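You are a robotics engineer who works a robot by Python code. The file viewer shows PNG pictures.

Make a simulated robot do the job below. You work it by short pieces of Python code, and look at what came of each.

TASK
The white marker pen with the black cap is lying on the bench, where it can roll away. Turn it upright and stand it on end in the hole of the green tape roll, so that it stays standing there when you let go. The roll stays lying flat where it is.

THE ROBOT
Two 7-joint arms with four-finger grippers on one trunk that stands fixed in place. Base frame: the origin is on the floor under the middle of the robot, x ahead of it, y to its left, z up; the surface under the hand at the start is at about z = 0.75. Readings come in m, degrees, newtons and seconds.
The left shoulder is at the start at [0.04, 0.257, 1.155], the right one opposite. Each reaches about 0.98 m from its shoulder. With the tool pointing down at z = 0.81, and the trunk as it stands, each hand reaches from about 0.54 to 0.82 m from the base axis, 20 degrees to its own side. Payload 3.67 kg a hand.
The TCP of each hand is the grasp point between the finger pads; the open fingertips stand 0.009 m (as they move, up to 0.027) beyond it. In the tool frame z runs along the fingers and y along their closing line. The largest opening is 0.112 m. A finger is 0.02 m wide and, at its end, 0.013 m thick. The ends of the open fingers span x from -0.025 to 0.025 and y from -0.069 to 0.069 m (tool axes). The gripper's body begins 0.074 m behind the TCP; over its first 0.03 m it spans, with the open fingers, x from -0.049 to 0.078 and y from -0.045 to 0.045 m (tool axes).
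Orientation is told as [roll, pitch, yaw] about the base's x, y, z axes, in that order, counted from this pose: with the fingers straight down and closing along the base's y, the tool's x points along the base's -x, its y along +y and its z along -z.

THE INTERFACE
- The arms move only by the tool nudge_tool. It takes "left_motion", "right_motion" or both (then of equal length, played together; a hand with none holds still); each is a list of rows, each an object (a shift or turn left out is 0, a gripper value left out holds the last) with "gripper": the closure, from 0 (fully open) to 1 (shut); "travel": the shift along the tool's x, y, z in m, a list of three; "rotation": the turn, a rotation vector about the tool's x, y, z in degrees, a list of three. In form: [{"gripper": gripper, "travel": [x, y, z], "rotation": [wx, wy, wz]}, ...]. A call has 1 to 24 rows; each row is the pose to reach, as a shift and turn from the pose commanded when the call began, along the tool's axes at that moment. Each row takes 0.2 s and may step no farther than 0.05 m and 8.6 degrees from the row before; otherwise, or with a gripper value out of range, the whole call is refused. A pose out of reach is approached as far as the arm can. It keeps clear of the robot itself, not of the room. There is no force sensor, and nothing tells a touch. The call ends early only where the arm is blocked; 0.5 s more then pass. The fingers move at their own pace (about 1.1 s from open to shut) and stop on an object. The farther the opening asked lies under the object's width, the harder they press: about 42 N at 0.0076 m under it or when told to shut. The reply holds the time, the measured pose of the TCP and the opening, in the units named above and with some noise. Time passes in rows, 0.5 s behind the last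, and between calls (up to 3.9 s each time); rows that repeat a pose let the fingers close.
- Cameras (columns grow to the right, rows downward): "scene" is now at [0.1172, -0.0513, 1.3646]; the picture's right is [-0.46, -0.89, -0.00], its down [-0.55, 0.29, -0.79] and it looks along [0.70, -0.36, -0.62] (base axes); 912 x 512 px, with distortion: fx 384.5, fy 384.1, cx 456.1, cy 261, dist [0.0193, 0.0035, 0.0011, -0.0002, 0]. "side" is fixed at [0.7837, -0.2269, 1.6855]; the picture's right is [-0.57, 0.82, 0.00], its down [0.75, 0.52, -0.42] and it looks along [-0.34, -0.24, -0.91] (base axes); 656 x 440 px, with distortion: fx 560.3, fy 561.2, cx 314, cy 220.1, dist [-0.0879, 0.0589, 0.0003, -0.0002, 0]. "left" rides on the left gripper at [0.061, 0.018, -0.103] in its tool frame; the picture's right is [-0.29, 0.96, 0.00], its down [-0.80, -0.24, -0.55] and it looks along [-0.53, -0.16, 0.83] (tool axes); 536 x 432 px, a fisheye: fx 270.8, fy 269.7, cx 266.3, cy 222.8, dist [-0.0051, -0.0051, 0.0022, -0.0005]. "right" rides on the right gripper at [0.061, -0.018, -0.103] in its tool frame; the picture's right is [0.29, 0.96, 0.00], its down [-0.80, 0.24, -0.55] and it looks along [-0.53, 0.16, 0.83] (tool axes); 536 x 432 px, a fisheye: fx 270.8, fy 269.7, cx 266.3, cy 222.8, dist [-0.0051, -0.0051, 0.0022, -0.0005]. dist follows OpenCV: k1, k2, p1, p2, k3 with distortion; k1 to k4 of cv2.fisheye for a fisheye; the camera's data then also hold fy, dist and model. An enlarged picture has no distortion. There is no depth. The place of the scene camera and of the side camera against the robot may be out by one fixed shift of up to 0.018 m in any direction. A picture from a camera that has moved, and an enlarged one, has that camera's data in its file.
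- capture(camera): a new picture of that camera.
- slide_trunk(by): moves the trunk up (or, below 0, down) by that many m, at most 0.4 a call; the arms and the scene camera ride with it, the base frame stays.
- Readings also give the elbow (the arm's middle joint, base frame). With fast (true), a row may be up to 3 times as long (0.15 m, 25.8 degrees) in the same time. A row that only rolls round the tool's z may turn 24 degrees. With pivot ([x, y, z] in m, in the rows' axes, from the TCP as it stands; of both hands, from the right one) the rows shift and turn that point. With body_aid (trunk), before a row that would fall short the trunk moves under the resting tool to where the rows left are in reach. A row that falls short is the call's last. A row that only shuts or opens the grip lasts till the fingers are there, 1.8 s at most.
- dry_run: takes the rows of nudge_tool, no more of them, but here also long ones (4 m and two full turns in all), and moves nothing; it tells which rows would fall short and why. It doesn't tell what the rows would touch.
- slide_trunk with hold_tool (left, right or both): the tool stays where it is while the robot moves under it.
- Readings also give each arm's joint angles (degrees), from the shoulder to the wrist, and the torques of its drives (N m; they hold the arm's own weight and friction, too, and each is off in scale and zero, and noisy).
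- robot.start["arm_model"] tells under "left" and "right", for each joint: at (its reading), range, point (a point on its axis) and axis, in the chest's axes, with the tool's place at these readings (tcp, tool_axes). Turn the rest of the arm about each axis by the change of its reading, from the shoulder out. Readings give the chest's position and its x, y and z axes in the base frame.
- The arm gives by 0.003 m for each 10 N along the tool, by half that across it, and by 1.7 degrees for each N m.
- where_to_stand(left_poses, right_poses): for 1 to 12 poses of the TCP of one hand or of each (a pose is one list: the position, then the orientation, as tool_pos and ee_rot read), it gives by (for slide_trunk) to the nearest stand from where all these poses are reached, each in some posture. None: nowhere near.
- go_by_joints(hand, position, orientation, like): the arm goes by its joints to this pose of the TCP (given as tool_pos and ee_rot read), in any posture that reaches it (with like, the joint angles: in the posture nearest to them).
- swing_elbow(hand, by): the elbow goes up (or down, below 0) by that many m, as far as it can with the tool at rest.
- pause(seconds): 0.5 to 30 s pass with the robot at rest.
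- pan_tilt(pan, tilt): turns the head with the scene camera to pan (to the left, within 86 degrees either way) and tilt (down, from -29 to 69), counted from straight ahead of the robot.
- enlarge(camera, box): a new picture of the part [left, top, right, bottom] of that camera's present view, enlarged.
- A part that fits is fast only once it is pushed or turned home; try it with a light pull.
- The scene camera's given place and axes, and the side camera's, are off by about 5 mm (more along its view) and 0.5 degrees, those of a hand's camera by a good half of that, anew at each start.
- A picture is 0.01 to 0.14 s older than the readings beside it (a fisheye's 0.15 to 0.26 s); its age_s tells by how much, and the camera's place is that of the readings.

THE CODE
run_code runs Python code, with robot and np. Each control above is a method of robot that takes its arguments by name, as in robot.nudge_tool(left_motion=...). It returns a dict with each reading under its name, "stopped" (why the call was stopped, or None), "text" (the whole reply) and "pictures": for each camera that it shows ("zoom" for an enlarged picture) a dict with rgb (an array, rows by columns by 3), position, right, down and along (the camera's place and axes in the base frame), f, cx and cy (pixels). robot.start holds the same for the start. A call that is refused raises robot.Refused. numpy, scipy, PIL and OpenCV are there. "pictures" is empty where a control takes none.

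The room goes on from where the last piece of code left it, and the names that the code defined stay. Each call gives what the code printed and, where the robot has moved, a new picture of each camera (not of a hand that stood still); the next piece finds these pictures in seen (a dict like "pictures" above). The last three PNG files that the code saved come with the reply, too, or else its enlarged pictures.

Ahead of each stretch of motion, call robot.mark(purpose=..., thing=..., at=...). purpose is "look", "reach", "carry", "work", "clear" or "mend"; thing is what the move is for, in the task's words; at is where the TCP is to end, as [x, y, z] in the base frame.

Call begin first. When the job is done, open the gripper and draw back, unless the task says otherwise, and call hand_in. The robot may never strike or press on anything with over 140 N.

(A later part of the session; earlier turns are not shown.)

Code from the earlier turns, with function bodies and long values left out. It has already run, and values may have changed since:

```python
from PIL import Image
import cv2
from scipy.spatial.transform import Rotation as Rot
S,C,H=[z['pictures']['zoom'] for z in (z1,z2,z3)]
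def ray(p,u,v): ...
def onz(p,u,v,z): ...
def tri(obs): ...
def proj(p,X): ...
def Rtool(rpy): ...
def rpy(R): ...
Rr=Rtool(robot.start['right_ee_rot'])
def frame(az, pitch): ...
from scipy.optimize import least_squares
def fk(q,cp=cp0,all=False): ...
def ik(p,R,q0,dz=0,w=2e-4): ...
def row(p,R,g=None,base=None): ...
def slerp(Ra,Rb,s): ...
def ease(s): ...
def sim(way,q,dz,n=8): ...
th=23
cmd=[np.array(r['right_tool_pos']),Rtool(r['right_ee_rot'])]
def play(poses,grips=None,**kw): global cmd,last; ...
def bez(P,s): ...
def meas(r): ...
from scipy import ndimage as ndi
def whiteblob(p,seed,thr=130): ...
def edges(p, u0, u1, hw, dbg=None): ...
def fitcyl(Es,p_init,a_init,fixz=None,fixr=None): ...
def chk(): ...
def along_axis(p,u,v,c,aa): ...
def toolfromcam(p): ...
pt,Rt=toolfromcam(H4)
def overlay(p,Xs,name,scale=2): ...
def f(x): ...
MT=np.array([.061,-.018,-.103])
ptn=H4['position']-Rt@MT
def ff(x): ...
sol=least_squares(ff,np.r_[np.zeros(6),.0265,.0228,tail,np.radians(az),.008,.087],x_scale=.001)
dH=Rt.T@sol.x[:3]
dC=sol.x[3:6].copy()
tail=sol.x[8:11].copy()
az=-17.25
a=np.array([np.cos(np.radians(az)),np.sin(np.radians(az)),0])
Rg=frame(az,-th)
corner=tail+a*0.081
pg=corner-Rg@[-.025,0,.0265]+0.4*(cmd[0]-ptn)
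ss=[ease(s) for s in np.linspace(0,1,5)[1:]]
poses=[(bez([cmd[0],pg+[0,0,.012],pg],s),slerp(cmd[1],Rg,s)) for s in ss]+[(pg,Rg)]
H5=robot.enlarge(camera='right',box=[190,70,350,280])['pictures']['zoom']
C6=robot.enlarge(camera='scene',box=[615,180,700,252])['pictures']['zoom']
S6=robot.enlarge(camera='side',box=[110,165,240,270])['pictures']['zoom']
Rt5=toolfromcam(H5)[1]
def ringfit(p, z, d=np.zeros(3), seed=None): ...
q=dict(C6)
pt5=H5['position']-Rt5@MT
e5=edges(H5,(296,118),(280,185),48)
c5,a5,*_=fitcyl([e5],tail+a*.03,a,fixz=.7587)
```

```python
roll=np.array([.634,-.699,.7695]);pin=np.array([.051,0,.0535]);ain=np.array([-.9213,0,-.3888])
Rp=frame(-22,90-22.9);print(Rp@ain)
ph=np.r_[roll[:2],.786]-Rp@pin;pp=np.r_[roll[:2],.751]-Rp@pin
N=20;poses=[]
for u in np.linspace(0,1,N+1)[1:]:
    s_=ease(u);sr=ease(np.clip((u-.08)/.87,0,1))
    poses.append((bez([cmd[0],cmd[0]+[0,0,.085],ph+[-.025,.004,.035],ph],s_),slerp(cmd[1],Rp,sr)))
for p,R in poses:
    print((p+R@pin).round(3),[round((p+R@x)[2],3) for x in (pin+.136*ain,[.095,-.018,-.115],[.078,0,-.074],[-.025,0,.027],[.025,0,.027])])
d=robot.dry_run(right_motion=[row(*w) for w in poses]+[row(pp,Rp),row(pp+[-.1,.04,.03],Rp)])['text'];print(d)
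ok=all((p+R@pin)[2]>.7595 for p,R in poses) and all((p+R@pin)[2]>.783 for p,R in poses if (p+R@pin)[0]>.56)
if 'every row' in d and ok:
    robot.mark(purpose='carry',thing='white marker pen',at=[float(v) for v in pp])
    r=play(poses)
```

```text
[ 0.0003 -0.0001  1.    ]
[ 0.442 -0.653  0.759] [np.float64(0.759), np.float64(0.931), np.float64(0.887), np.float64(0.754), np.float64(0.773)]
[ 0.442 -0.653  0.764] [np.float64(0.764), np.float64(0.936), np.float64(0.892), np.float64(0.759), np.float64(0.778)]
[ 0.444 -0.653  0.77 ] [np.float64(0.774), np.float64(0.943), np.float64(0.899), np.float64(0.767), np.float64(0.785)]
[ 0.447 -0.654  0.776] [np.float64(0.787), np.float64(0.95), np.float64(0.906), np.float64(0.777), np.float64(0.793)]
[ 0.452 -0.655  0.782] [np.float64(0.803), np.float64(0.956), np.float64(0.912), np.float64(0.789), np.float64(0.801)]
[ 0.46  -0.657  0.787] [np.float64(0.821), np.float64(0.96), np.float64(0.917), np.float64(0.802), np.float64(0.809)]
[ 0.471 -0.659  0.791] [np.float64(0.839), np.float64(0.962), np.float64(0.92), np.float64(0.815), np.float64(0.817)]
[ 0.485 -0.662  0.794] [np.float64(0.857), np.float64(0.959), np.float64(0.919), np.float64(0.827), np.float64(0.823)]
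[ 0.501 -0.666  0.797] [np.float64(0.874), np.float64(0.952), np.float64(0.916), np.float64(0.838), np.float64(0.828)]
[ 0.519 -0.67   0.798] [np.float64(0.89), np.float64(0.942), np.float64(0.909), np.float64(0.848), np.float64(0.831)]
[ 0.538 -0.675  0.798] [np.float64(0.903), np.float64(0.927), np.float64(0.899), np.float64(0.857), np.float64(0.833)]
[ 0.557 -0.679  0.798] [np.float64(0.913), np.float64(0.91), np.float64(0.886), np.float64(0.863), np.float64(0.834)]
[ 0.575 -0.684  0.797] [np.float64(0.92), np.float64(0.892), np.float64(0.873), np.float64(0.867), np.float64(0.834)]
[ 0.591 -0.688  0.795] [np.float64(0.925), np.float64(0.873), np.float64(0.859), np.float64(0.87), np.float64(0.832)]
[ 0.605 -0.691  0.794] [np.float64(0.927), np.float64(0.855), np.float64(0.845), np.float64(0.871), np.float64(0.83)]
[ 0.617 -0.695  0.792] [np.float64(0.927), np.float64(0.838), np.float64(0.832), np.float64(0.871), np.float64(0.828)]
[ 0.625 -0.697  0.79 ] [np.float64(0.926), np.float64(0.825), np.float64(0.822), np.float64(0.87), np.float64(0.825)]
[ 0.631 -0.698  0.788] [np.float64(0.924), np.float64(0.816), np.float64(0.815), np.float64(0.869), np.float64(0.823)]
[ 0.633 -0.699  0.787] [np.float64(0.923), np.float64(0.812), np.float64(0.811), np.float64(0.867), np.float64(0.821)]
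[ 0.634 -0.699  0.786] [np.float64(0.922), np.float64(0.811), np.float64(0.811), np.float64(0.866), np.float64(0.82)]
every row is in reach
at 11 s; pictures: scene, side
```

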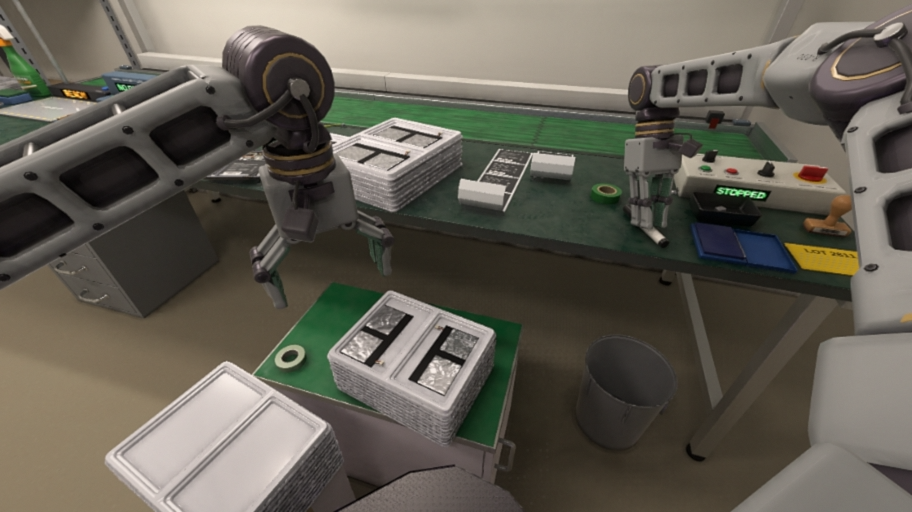

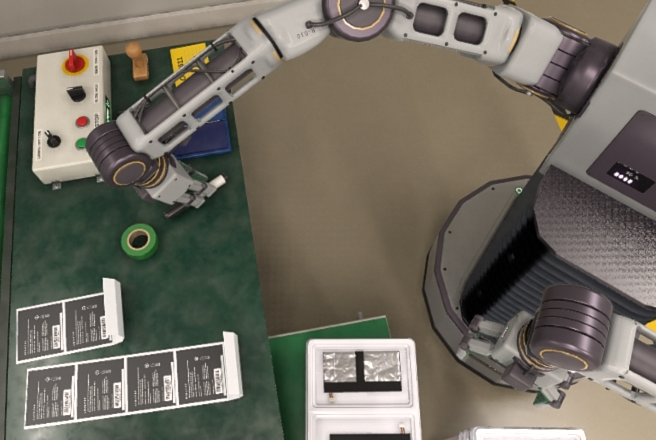

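```python
ph=np.r_[roll[:2],.789]-Rp@pin
poses=[]
for u in np.linspace(0,1,N+1)[1:]:
    s_=ease(u);sr=ease(np.clip((u-.08)/.87,0,1))
    poses.append((bez([cmd[0],cmd[0]+[0,0,.095],ph+[-.025,.004,.05],ph],s_),slerp(cmd[1],Rp,sr)))
d=robot.dry_run(right_motion=[row(*w) for w in poses]+[row(pp,Rp)])['text'];print(d)
if 'every row' in d:
    robot.mark(purpose='carry',thing='white marker pen',at=[float(v) for v in pp])
    r=play(poses)
```

```text
every row is in reach
clock: 15.8
left_tool_pos: [0.5017, -0.0794, 0.8701]
left_ee_rot: [0.1, 0.1, 0.1]
left_grip_width: 0.112
left_joint angles: [89.5, 10.8, -73.0, 89.7, -90.7, 106.8, -101.3]
left_joint torques: [22.27, -1.12, 10.9, -3.29, 0.1, 0.13, -0.12]
left_elbow: [0.3919, 0.2917, 0.9798]
right_tool_pos: [0.6061, -0.6891, 0.858]
right_ee_rot: [0.1, -67.2, -21.9]
right_grip_width: 0.0167
right_joint angles: [28.7, 105.8, -42.6, 104.0, 31.2, -24.6, 77.8]
right_joint torques: [9.64, 20.07, 13.84, -4.57, -1.04, 0.11, -0.32]
right_elbow: [0.023, -0.6023, 1.0475]
right joints allow a turn about the tool's z of: [110.0, -360.0]
trunk travel left (down, up): [-0.095, 0.419]
chest position: [0.0041, -0.0033, 0.9737]
chest axes: [[1.0, 0.0001, -0.004], [-0.0001, 1.0, 0.0027], [0.004, -0.0027, 1.0]]
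head pan, tilt: [-27.7, 38.0]
aim [ 0.6067 -0.688   0.8568] [ -0.  -67.1 -22. ]
at 16 s; pictures: scene, right, side
```

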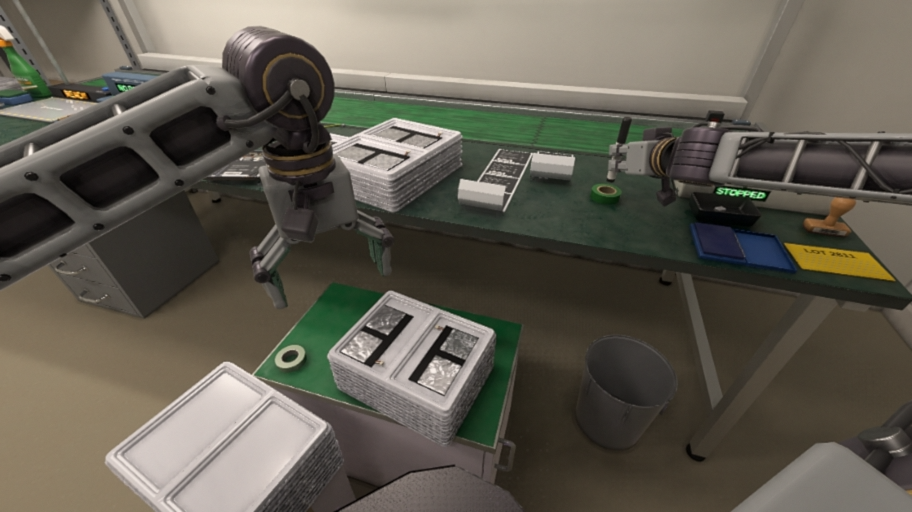

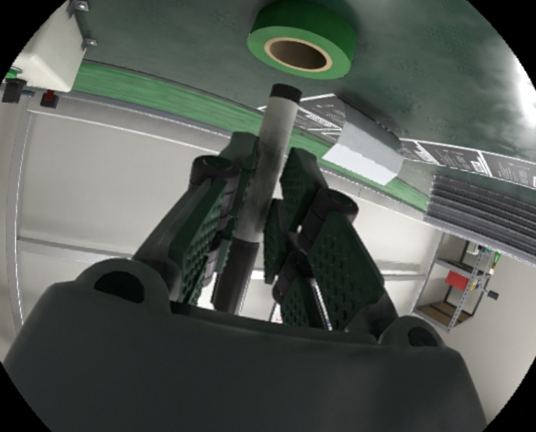

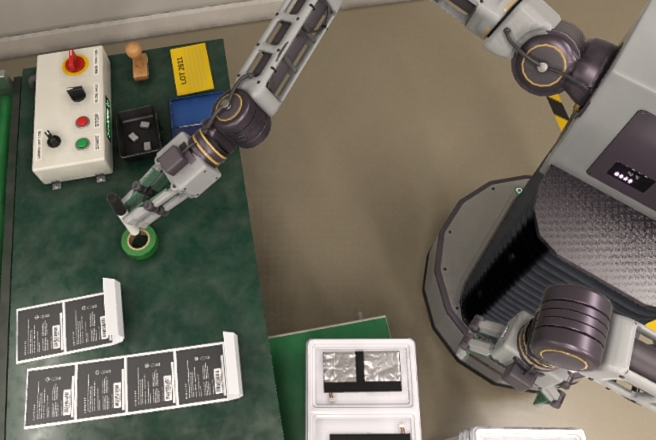

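```python
H7=robot.enlarge(camera='right',box=[225,0,375,150])['pictures']['zoom']
C7=robot.enlarge(camera='scene',box=[570,110,690,215])['pictures']['zoom']
S7=robot.enlarge(camera='side',box=[90,185,190,265])['pictures']['zoom']
Rt7=toolfromcam(H7)[1];pt7=H7['position']-Rt7@MT;print(pt7,rpy(Rt7),pt7+Rt7@pin,Rt7@ain)
for P,n in ((H7,'o1.png'),(C7,'o2.png'),(S7,'o3.png')): overlay(P,[],n,2)
```

```text
[ 0.6047 -0.6887  0.8581] [  0.6279 -67.1756 -22.1873] [ 0.6322 -0.6993  0.7904] [-0.0025 -0.0036  0.9999]
at 16 s; pictures: o1.png, o2.png, o3.png
```

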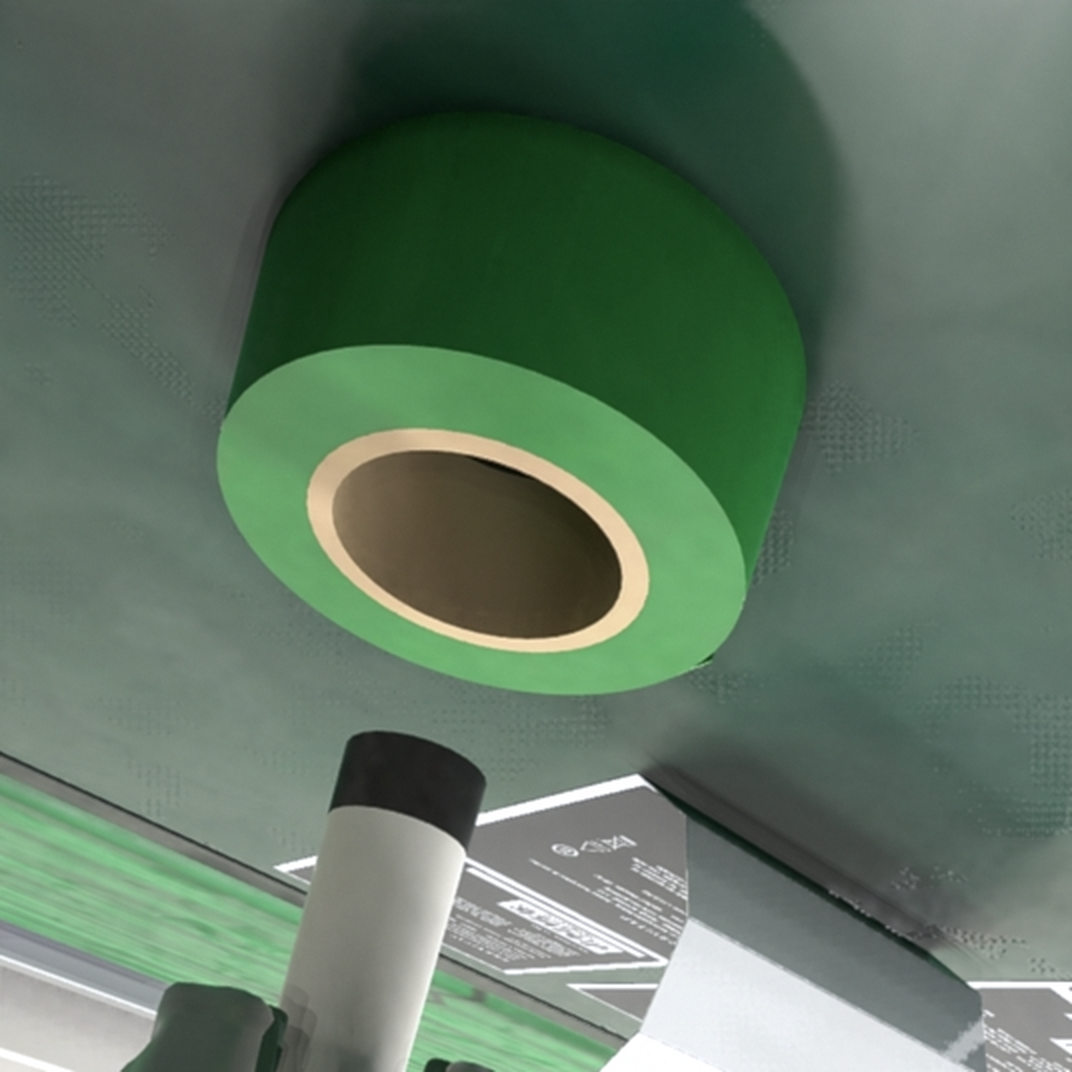

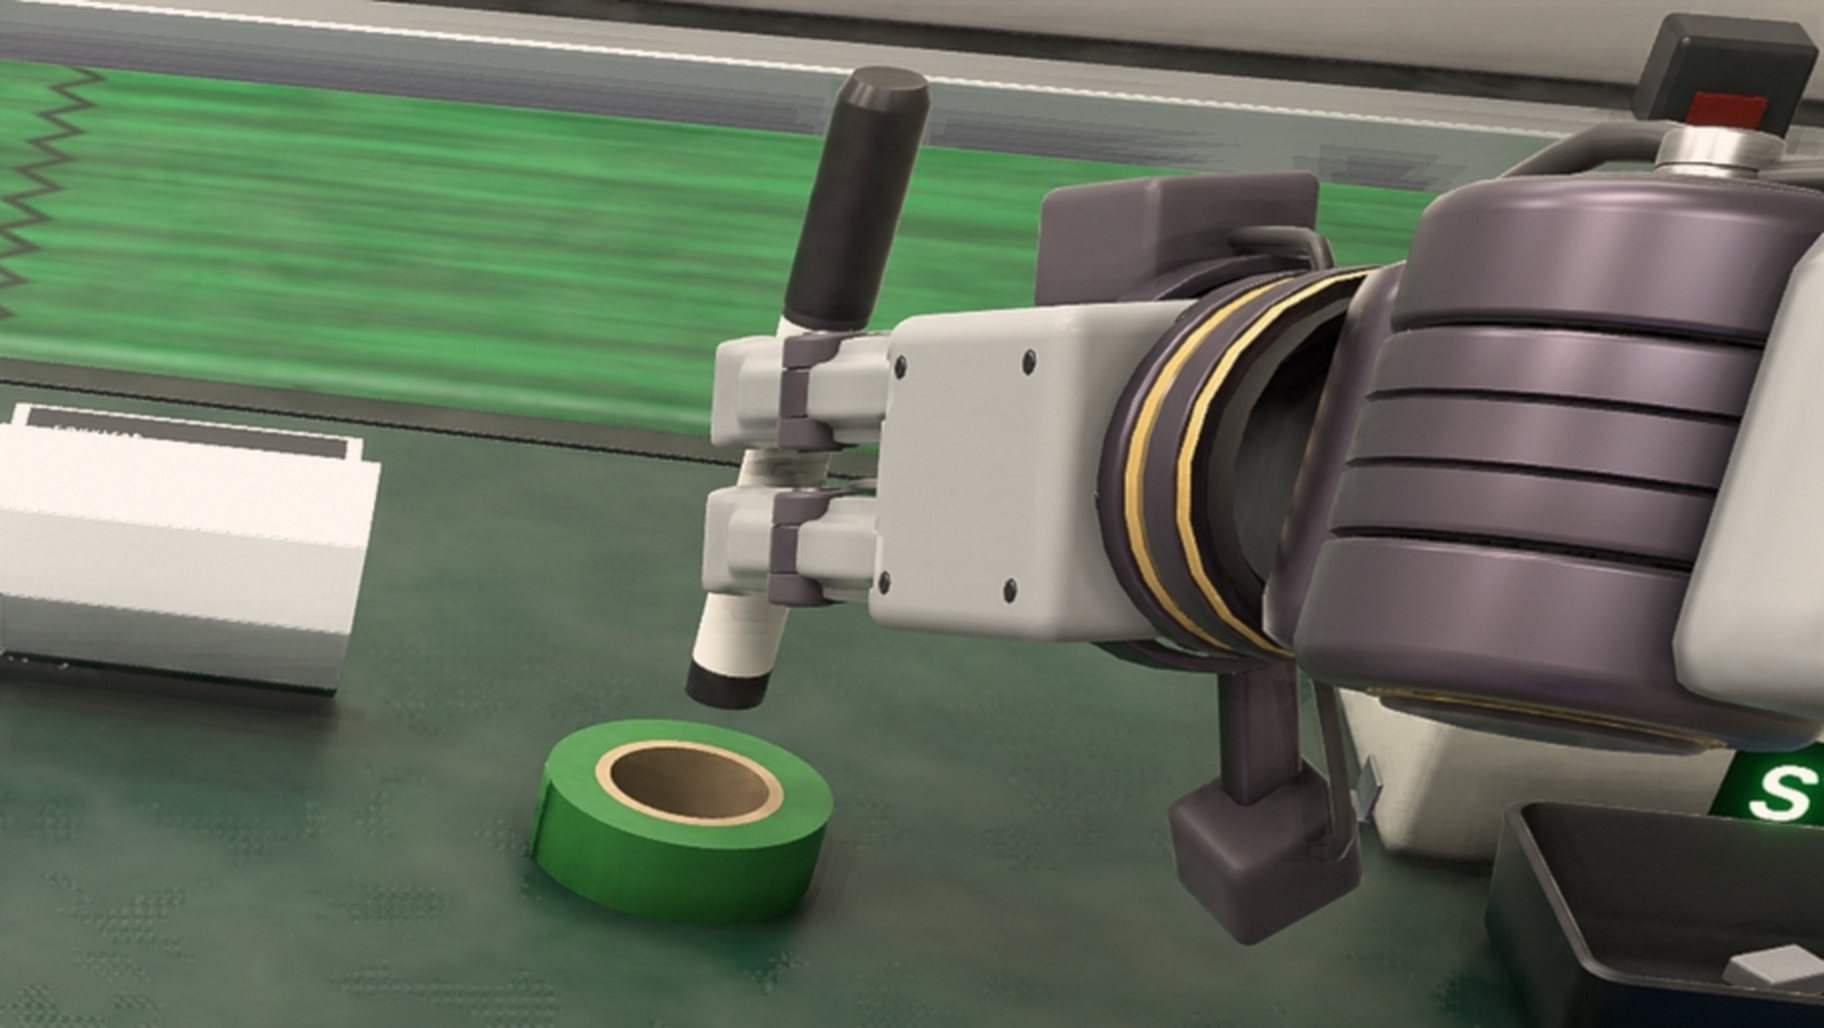

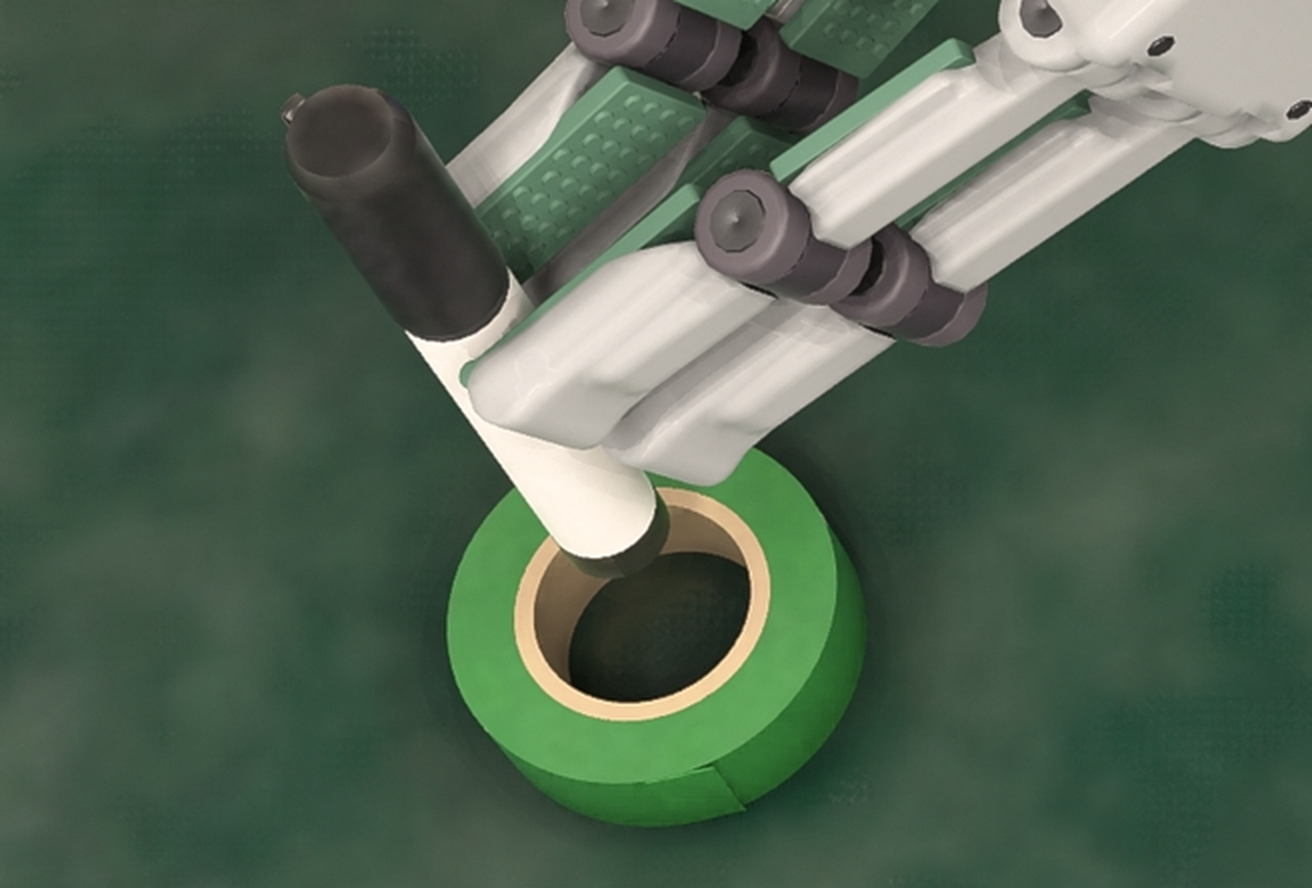

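```python
def hullpts(p,seed):
    im=p['rgb'].astype(float);m=(im[...,0]>im[...,1])&(im[...,0]>im[...,2]*1.15)&(im[...,0]>120)
    lab,n=ndi.label(m)
    best=max(range(1,n+1),key=lambda i:(lab==i).sum()*(np.hypot(*(np.array(ndi.center_of_mass(lab==i))[::-1]-seed))<50))
    return cv2.convexHull(np.argwhere(lab==best)[:,::-1].astype(np.int32).copy())[::2,0]*2+.5
F={0:dict(top=[(218,455),(230,410),(300,359),(385,345),(500,362),(600,408),(700,494),(745,583),(710,656),(570,694),(400,660),(280,582)],
  bot=[(300,185),(380,128),(470,112),(580,129),(700,193),(780,282),(805,375)],ring=hullpts(H7,(238,270)),
  t0=[(347,740),(380,731),(430,740),(470,760),(486,783)],t1=[(330,810),(360,806),(410,817),(450,835),(466,850)]),
 1:dict(top=[(546,765),(660,719),(833,803),(720,848)],bot=[(620,908),(710,922),(780,910)],ring=hullpts(C7,(345,391)),
  t0=[(686,688),(700,703),(730,709),(755,705),(766,693)],t1=[(691,660),(710,673),(740,679),(765,677),(773,668)],cap=(887,78)),
 2:dict(top=[(447,628),(836,580),(630,783)],bot=[(660,826),(865,630)],ring=[(515,615),(770,588),(630,720),(680,488)],
  t0=[(580,570),(610,578),(650,560),(668,530)],t1=[(556,544),(590,558),(630,547),(652,520),(655,497)],cap=(341,131))}
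CAM=[H7,C7,S7];dprior=[Rt7@dH,dC,np.array([.012,0,0])];dsig=[.001,.006,.01]
def cres(p,d,uv,c,n,r_):
    out=[]
    for u in uv:
        o,dd=ray(p,u[0]/2-.25,u[1]/2-.25);o=o-d;X=o+dd*((c-o)@n)/(dd@n);out.append((np.linalg.norm(X-c)-r_)/.0003)
    return out
def g(x):
    RC,h,ro,ri,T,tl,rp,D=x[:3],x[3],x[4],x[5],x[6:9],x[9:11],x[11],x[12:].reshape(3,3)
    ax=np.r_[tl,1];ax/=np.linalg.norm(ax);Z=np.array([0,0,1.]);res=[]
    for i,p in enumerate(CAM):
        f_=F[i];d=D[i]
        res+=cres(p,d,f_['top'],RC+Z*h,Z,ro)+cres(p,d,f_['bot'],RC,Z,ro)+cres(p,d,f_['ring'],RC+Z*h,Z,ri)
        res+=cres(p,d,f_['t0'],T,ax,rp)+cres(p,d,f_['t1'],T+ax*.0083,ax,rp)
        if 'cap' in f_: res+=list((proj(p,T+ax*.136+d)-(np.array(f_['cap'])/2-.25))/1.5)
        res+=list((d-dprior[i])/dsig[i])
    return np.array(res)
s7=least_squares(g,np.r_[roll[:2],.751,.019,.031,.02,pt7+Rt7@pin,0,0,.0085,np.ravel(dprior)],x_scale=.001,loss='soft_l1')
x=s7.x;print('roll',x[:6],'tail',x[6:9],'lean deg',np.degrees(x[9:11]),'r',x[11],x[12:]);print('rms',s7.fun.std(),'needed shift',x[:3]-x[6:9])
print(np.sqrt(np.diag(np.linalg.inv(s7.jac.T@s7.jac)))[:12])
```

```text
roll [ 0.6343 -0.6997  0.7493  0.0187  0.031   0.0202] tail [ 0.6309 -0.6992  0.7924] lean deg [-0.5794  0.9944] r 0.008652684365743037 [-0.0026 -0.0021 -0.0007  0.0115 -0.0086  0.0071  0.0136  0.0028  0.0113]
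rms 1.4425628815552445 needed shift [ 0.0034 -0.0005 -0.0431]
[0.0013 0.001  0.0011 0.0001 0.0002 0.0001 0.0013 0.001  0.001  0.0037
 0.005  0.0001]
at 16 s; pictures: none, as the robot has not moved
```

```python
print(s7.fun.round(1))
def rotcam(p,w):
    q=dict(p);R=Rot.from_rotvec(w).as_matrix()
    for k in('right','down','along'):q[k]=R@p[k]
    return q
base=list(CAM)
def g2(y):
    global CAM
    W=y[21:30].reshape(3,3);CAM=[rotcam(p,w) for p,w in zip(base,W)]
    # a turn of a far camera is taken about the roll, so it does not act as a shift
    for q,p,w in zip(CAM,base,W): q['position']=roll+Rot.from_rotvec(w).as_matrix()@(p['position']-roll)
    return np.r_[g(y[:21]),y[21:30]/np.radians(.5)]
s8=least_squares(g2,np.r_[s7.x,np.zeros(9)],x_scale=.001,loss='soft_l1');CAM=base
x=s8.x;print('roll',x[:6],'tail',x[6:9],'lean deg',np.degrees(x[9:11]),'r',x[11],x[12:21],np.degrees(x[21:]));print('rms',s8.fun.std(),'needed shift',x[:3]-x[6:9])
```

```text
[-1.9 -0.4  0.5  1.   0.3 -2.4 -4.6 -0.9  0.9  1.3  2.7 -0.9 -2.  -0.2
  0.4  0.5 -0.1  0.2 -0.4 -0.6 -0.4 -0.5 -0.1  0.2  0.4  0.2 -0.1 -0.8
 -1.1 -1.7 -1.9 -1.8 -1.7 -1.3 -0.4 -0.2  0.5  0.6  0.8  1.   0.7  0.6
  0.1 -0.4 -0.6 -0.7 -0.7 -1.2 -2.1 -2.2 -1.8 -0.5  0.4  0.6 -0.6 -0.5
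 -0.3 -0.1  0.1  0.   1.5  1.5  0.9 -0.  -0.2  0.1 -0.2  0.5  0.4 -0.2
  0.1 -0.2 -0.2  0.4  0.5  0.4  0.1  0.1  0.6  0.7  0.7  1.   0.7  0.3
 -1.1  1.8  0.3 -1.3  0.9  4.3  6.7  6.7  5.9  0.7  0.4 -0.5  1.  -1.1
 -0.5 -0.6 -0.3 -0.   0.6 -0.6 -0.5  0.6  0.   0.2 -0.6 -0.  -0.8 -0.5
  0.1  0.4  0.8  0.3 -0.3  0.6  0.7  0.2  0.3  1.1]
roll [ 0.6339 -0.6995  0.7496  0.0186  0.0308  0.0201] tail [ 0.6303 -0.6987  0.7929] lean deg [-1.0689  1.6494] r 0.008648578900354769 [-0.0026 -0.0022 -0.0007  0.0105 -0.0071  0.0079  0.0146  0.0051  0.0155] [-0.6755  0.2323 -0.011   0.3905  0.265   0.0276 -0.5628 -0.4938 -0.015 ]
rms 1.1361983837731446 needed shift [ 0.0036 -0.0009 -0.0433]
at 16 s; pictures: none, as the robot has not moved
```

```python
for P,Rt_,pt_,uv in ((H5,Rt5,pt5,(308.5,70)),(H7,Rt7,pt7,(416.5/2-.25,761.5/2-.25))):
    o,d=ray(P,*uv);o=Rt_.T@(o-pt_)-dH;d=Rt_.T@d
    print(o,d,[(o+d*L_).round(4) for L_ in (.153,.156,.159)])
print(Rt7.T@(s7.x[6:9]-pt7),Rt7.T@(s8.x[6:9]-pt7))
# hand camera alone, scale from the roll's size seen by the side camera
for ro in (.0303,.0306,.031):
    def g3(x):
        Z=np.array([0,0,1.]);f_=F[0];d=Rt7@dH
        return np.array(cres(H7,d,f_['top'],x[:3]+Z*x[3],Z,ro)+cres(H7,d,f_['bot'],x[:3],Z,ro))
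    s3=least_squares(g3,[.634,-.699,.75,.019],x_scale=.001);print(ro,s3.x,s3.fun.std())
for rp in (.0084,.0085,.0086):
    def g4(x):
        Z=np.array([0,0,1.]);f_=F[0];d=Rt7@dH
        return np.array(cres(H7,d,f_['t0'],x[:3],Z,rp)+cres(H7,d,f_['t1'],x[:3]+Z*x[3],Z,rp))
    s4=least_squares(g4,[.632,-.699,.79,.0083],x_scale=.001);print(rp,s4.x,s4.fun.std())
q=dict(C7);q['position']=C7['position']-s7.x[15:18]
overlay(q,[s7.x[6:9]+[.00865*np.cos(t),.00865*np.sin(t),z] for t in np.linspace(0,6.28,14) for z in (0,.0083)]+[s7.x[:3]+[.031*np.cos(t),.031*np.sin(t),z] for t in np.linspace(0,6.28,24) for z in (0,.0187)],'o1.png',3)
Image.open('o1.png').crop((700,850,1400,1450)).save('o1.png')
```

```text
[ 0.0598 -0.015  -0.1019] [-0.0602  0.0939  0.9937] [array([ 0.0506, -0.0007,  0.0502]), array([ 0.0504, -0.0004,  0.0531]), array([ 0.0502, -0.0001,  0.0561])]
[ 0.0598 -0.015  -0.1019] [-0.063   0.0959  0.9934] [array([ 0.0501, -0.0004,  0.0501]), array([ 0.05  , -0.0001,  0.0531]), array([0.0498, 0.0002, 0.0561])]
[ 0.0496 -0.0004  0.0516] [ 0.0495 -0.0001  0.0507]
0.0303 [ 0.6317 -0.6989  0.7508  0.0186] 1.3560375530060342
0.0306 [ 0.6331 -0.6993  0.7499  0.0188] 1.3694636675441842
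0.031 [ 0.635  -0.6998  0.7487  0.0191] 1.3873651534046438
0.0084 [ 0.6295 -0.6986  0.793   0.0079] 0.23903508699417061
0.0085 [ 0.6311 -0.699   0.7924  0.008 ] 0.24188074274557947
0.0086 [ 0.6328 -0.6995  0.7918  0.0081] 0.24472639851000833
at 16 s; pictures: o1.png
```

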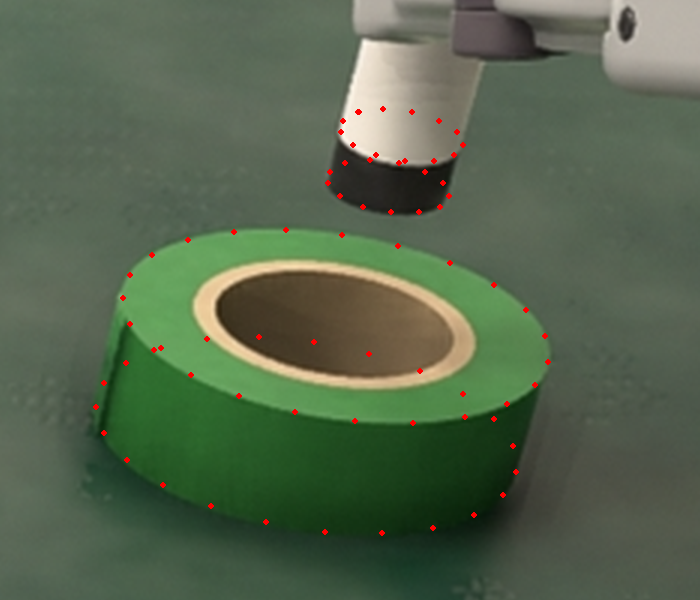

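```python
pin=np.array([.050,0,.0525])
lean=np.radians([-.4,.45]);Rf=Rot.from_rotvec([lean[1],-lean[0],0]).as_matrix()@cmd[1]
print(Rf@cmd[1].T@np.r_[lean,1])
T0=cmd[0]+cmd[1]@pin;T1=T0+[.003,-.0005,-.0425]
poses=[]
for s_ in (.1,.33,.6,.8,.92,.98,1):
    k=min(1,s_/.4);T=np.r_[T0[:2]+(T1-T0)[:2]*k,T0[2]+(T1-T0)[2]*s_];R=slerp(cmd[1],Rf,k);poses.append((T-R@pin,R))
robot.mark(purpose='carry',thing='white marker pen',at=[float(v) for v in poses[-1][0]])
r=play(poses)
```

```text
[ 0.     -0.      1.0001]
clock: 17.5
left_tool_pos: [0.5018, -0.0792, 0.8701]
left_ee_rot: [0.1, 0.1, 0.1]
left_grip_width: 0.112
left_joint angles: [89.5, 10.8, -73.0, 89.7, -90.7, 106.8, -101.3]
left_joint torques: [22.52, -0.41, 10.14, -3.68, -0.12, 0.17, -0.21]
left_elbow: [0.3919, 0.2917, 0.9798]
right_tool_pos: [0.608, -0.6906, 0.8162]
right_ee_rot: [0.2, -66.5, -21.9]
right_grip_width: 0.0167
right_joint angles: [30.0, 102.2, -46.9, 102.6, 23.7, -24.3, 82.6]
right_joint torques: [10.67, 20.37, 13.53, -3.68, -1.13, 0.11, -0.28]
right_elbow: [0.0348, -0.6042, 1.029]
right joints allow a turn about the tool's z of: [100.0, -360.0]
trunk travel left (down, up): [-0.095, 0.419]
chest position: [0.0041, -0.0033, 0.9737]
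chest axes: [[1.0, 0.0, -0.0041], [0.0, 1.0, 0.0027], [0.0041, -0.0027, 1.0]]
head pan, tilt: [-27.7, 38.0]
aim [ 0.6102 -0.689   0.8146] [  0.6722 -66.5591 -22.618 ]
at 18 s; pictures: scene, right, side
```

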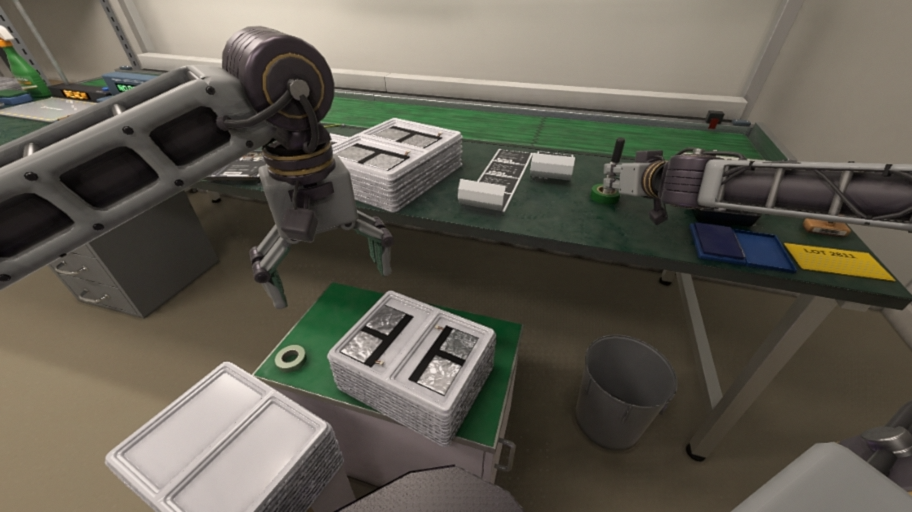

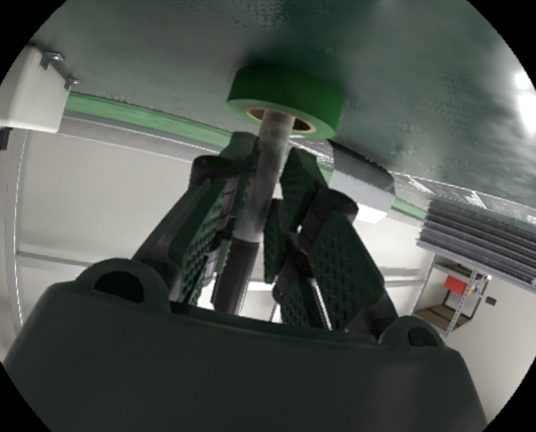

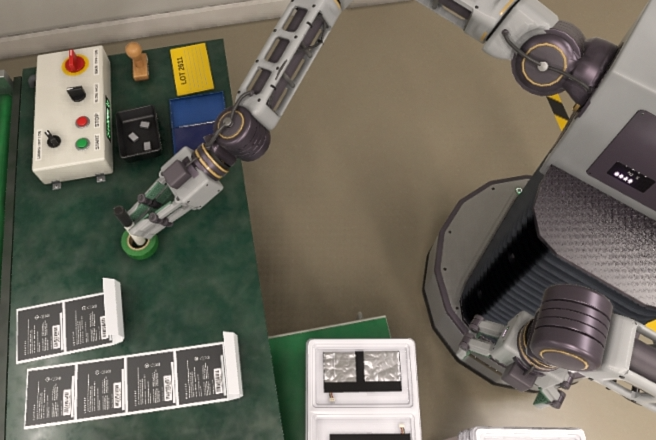

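```python
H8=robot.enlarge(camera='right',box=[205,40,365,270])['pictures']['zoom']
C8=robot.enlarge(camera='scene',box=[570,110,690,215])['pictures']['zoom']
S8=robot.enlarge(camera='side',box=[90,185,190,265])['pictures']['zoom']
Rt8=toolfromcam(H8)[1];pt8=H8['position']-Rt8@MT;print(pt8,pt8-pt7,Rt8@ain,(pt8+Rt8@pin)-(pt7+Rt7@pin))
for P,n in ((H8,'o1.png'),(C8,'o2.png'),(S8,'o3.png')): overlay(P,[],n,2)
```

```text
[ 0.6081 -0.6897  0.8169] [ 0.0034 -0.001  -0.0413] [ 0.0086 -0.007   0.9998] [ 0.0027 -0.0008 -0.0416]
at 18 s; pictures: o1.png, o2.png, o3.png
```

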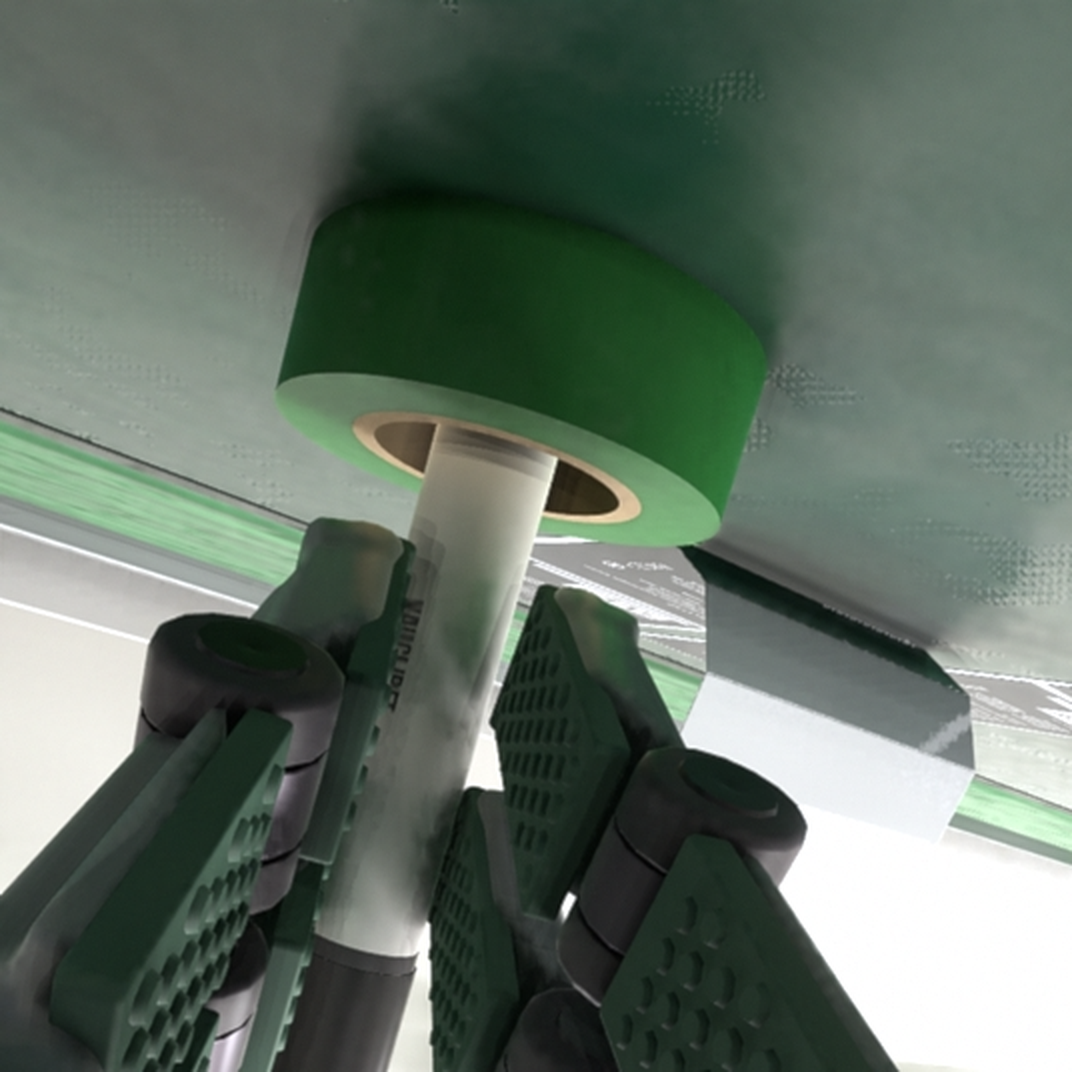

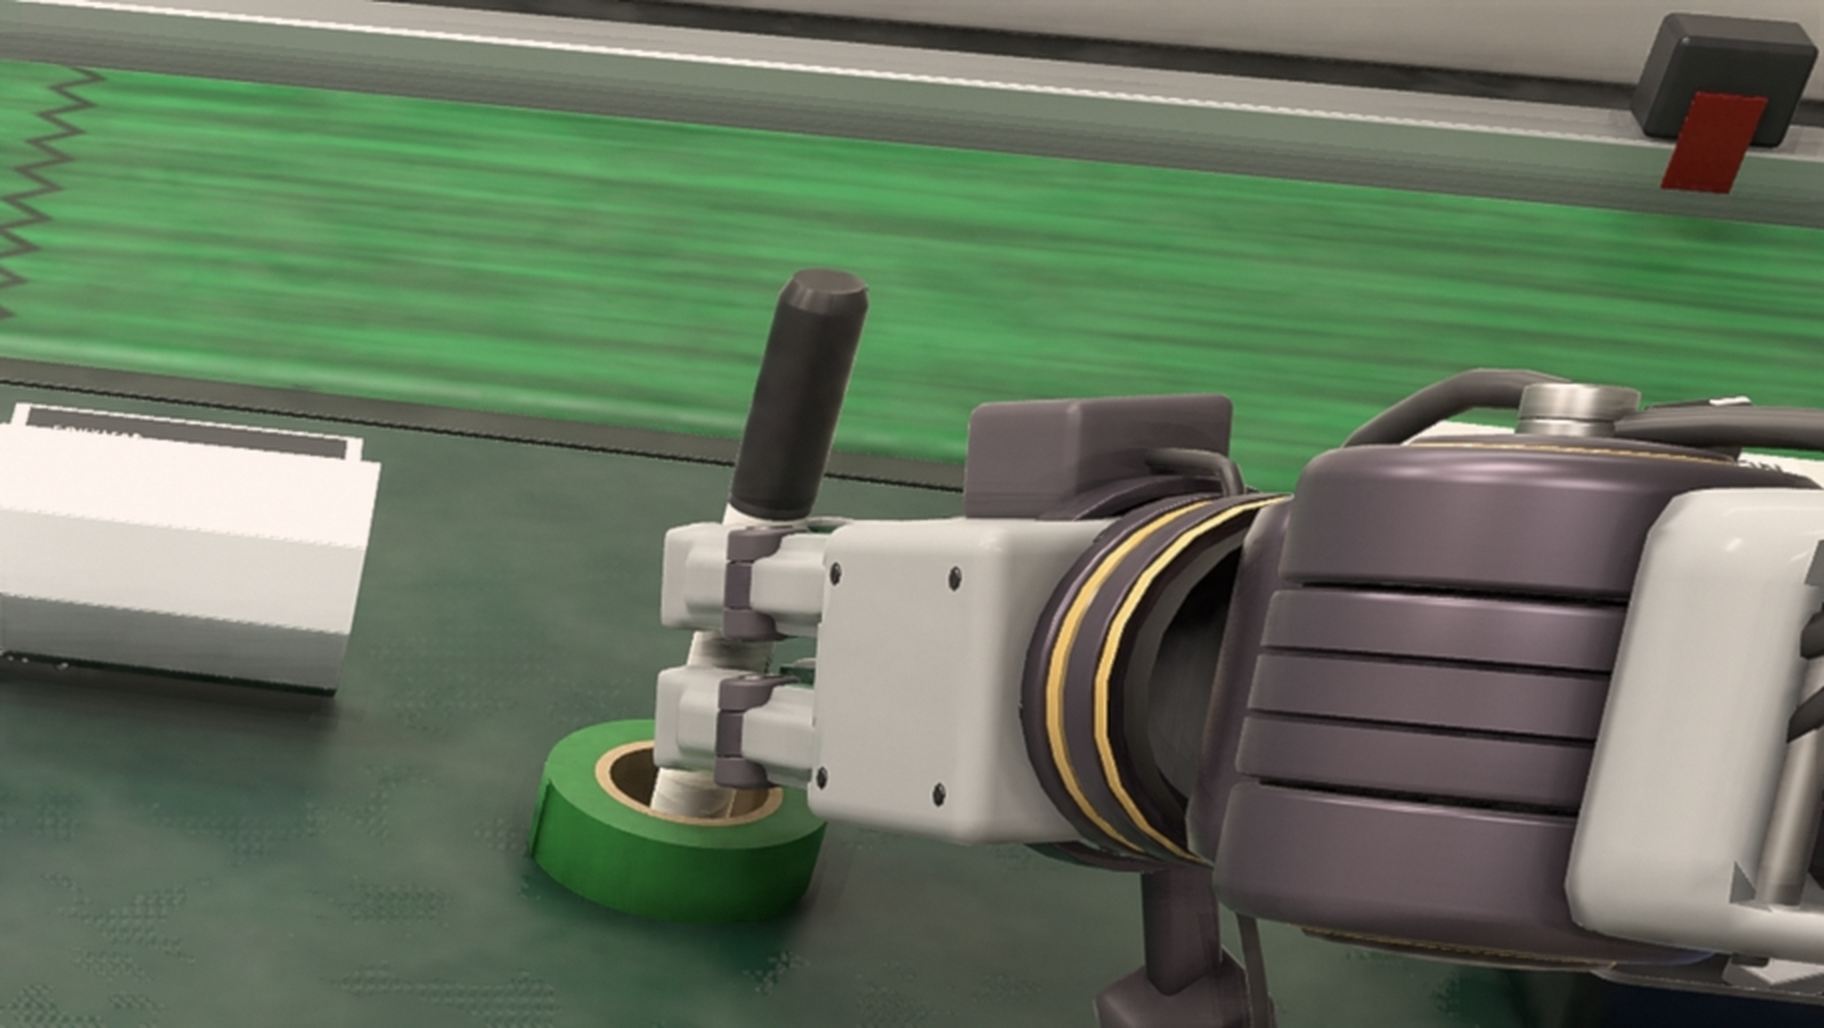

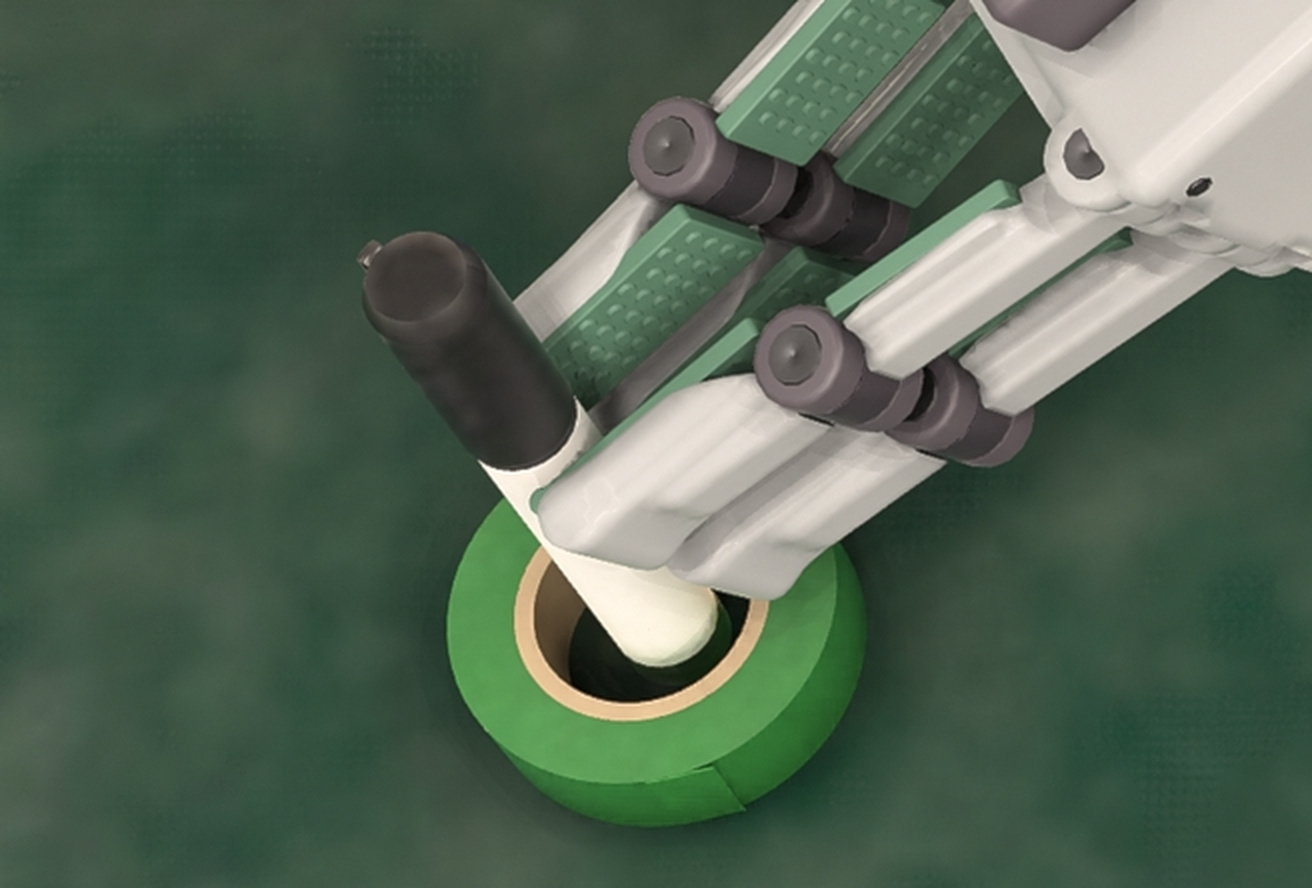

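```python
def sh(p,d):
    q=dict(p);q['position']=p['position']-d;return q
Dc,Ds=s7.x[15:18],s7.x[18:21];u=lambda a,b:(a/2-.25,b/2-.25)
cA_=tri([(sh(C7,Dc),*u(887,78)),(sh(S7,Ds),*u(341,131))]);cB_=tri([(sh(C8,Dc),*u(830,280)),(sh(S8,Ds),*u(417,277))])
print(cA_,cB_,cB_[0]-cA_[0])
kA=tri([(sh(C7,Dc),*u(901,367)),(sh(S7,Ds),*u(1161,45))]);kB=tri([(sh(C8,Dc),*u(836,573)),(sh(S8,Ds),*u(1198,186))]);print(kA,kB,kB[0]-kA[0])
Z=np.array([0,0,1.])
top8=[(276,390),(300,376),(340,373),(420,379),(500,398),(600,434),(680,480),(720,520),(705,540),(650,547),(330,446)]
ring8=[(353,428),(400,410),(500,424),(600,468),(641,508),(590,523)]
s9=least_squares(lambda x:np.array(cres(H8,Rt8@dH,top8,x,Z,.031)+cres(H8,Rt8@dH,ring8,x,Z,.0202)),[.634,-.699,.769],x_scale=.001,loss='soft_l1')
print('roll top',s9.x,'bench',s9.x[2]-.0187,'tail',pt8+Rt8@[.0498,0,.0517])
print(r['right_joint torques'])
```

```text
(array([ 0.6296, -0.6971,  0.9282]), array([0.0003, 0.0003])) (array([ 0.6324, -0.6992,  0.8854]), array([0.0001, 0.0001])) [ 0.0028 -0.0021 -0.0428]
(array([ 0.5508, -0.6231,  0.9099]), array([0.0001, 0.0001])) (array([ 0.5536, -0.6251,  0.8681]), array([0.0002, 0.0002])) [ 0.0029 -0.0019 -0.0418]
roll top [ 0.6345 -0.699   0.7691] bench 0.7504280926707609 tail [ 0.6338 -0.6997  0.7506]
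[10.67, 20.37, 13.53, -3.68, -1.13, 0.11, -0.28]
at 18 s; pictures: none, as the robot has not moved
```

```python
pc,Rc=cmd[0].copy(),cmd[1].copy()
pe=pc-Rc[:,2]*.12+[0,0,.04]
poses=[(pc,Rc),(pc,Rc)]+[(bez([pc,pc-Rc[:,2]*.07,pe],ease(s_)),Rc) for s_ in np.linspace(0,1,9)[1:]]
gr=[.8,.5,.4,.3,.15,0,0,0,0,0]
d=robot.dry_run(right_motion=[row(*w) for w in poses])['text'];print(d)
if 'every row' in d:
    robot.mark(purpose='clear',thing='white marker pen',at=[float(v) for v in pe])
    r=play(poses,gr)
```

```text
every row is in reach
clock: 20.5
left_tool_pos: [0.5018, -0.0793, 0.87]
left_ee_rot: [0.1, 0.1, 0.1]
left_grip_width: 0.112
left_joint angles: [89.5, 10.7, -73.1, 89.5, -90.7, 106.8, -101.4]
left_joint torques: [22.98, 0.47, 10.79, -2.33, -0.11, 0.2, -0.09]
left_elbow: [0.3919, 0.2917, 0.9798]
right_tool_pos: [0.5058, -0.6448, 0.9049]
right_ee_rot: [0.6, -66.6, -22.5]
right_grip_width: 0.1116
right_joint angles: [38.2, 126.8, -53.5, 123.4, 27.7, -22.3, 91.8]
right_joint torques: [4.5, 15.84, 11.75, -6.54, -0.93, -0.13, -0.32]
right_elbow: [-0.0619, -0.5544, 1.1301]
right joints allow a turn about the tool's z of: [120.0, -340.0]
trunk travel left (down, up): [-0.095, 0.419]
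chest position: [0.0036, -0.003, 0.9737]
chest axes: [[1.0, 0.0, -0.0035], [0.0, 1.0, 0.0023], [0.0035, -0.0023, 1.0]]
head pan, tilt: [-27.7, 38.0]
aim [ 0.508  -0.648   0.9023] [  0.6722 -66.5591 -22.618 ]
at 21 s; pictures: scene, right, side
```

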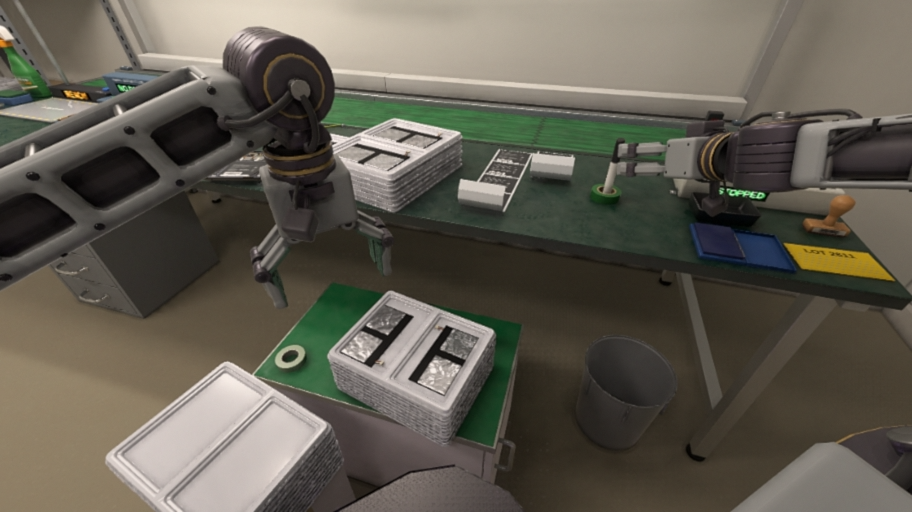

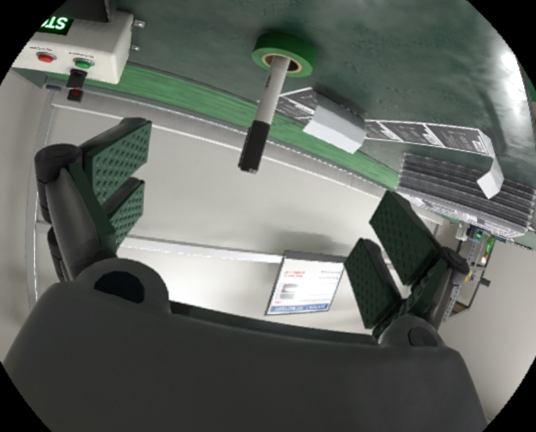

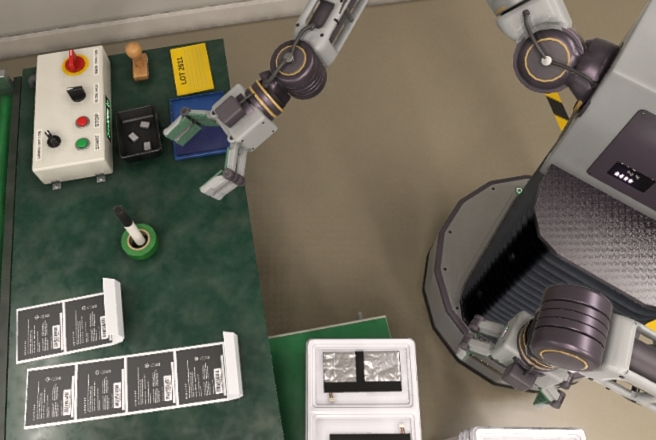

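```python
robot.pause(seconds=2)
S9=robot.enlarge(camera='side',box=[90,185,190,265])['pictures']['zoom']
H9=robot.enlarge(camera='right',box=[195,20,345,185])['pictures']['zoom']
```

```text
at 23 s; pictures: scene, side, 069_zoom.png, 070_zoom.png
```

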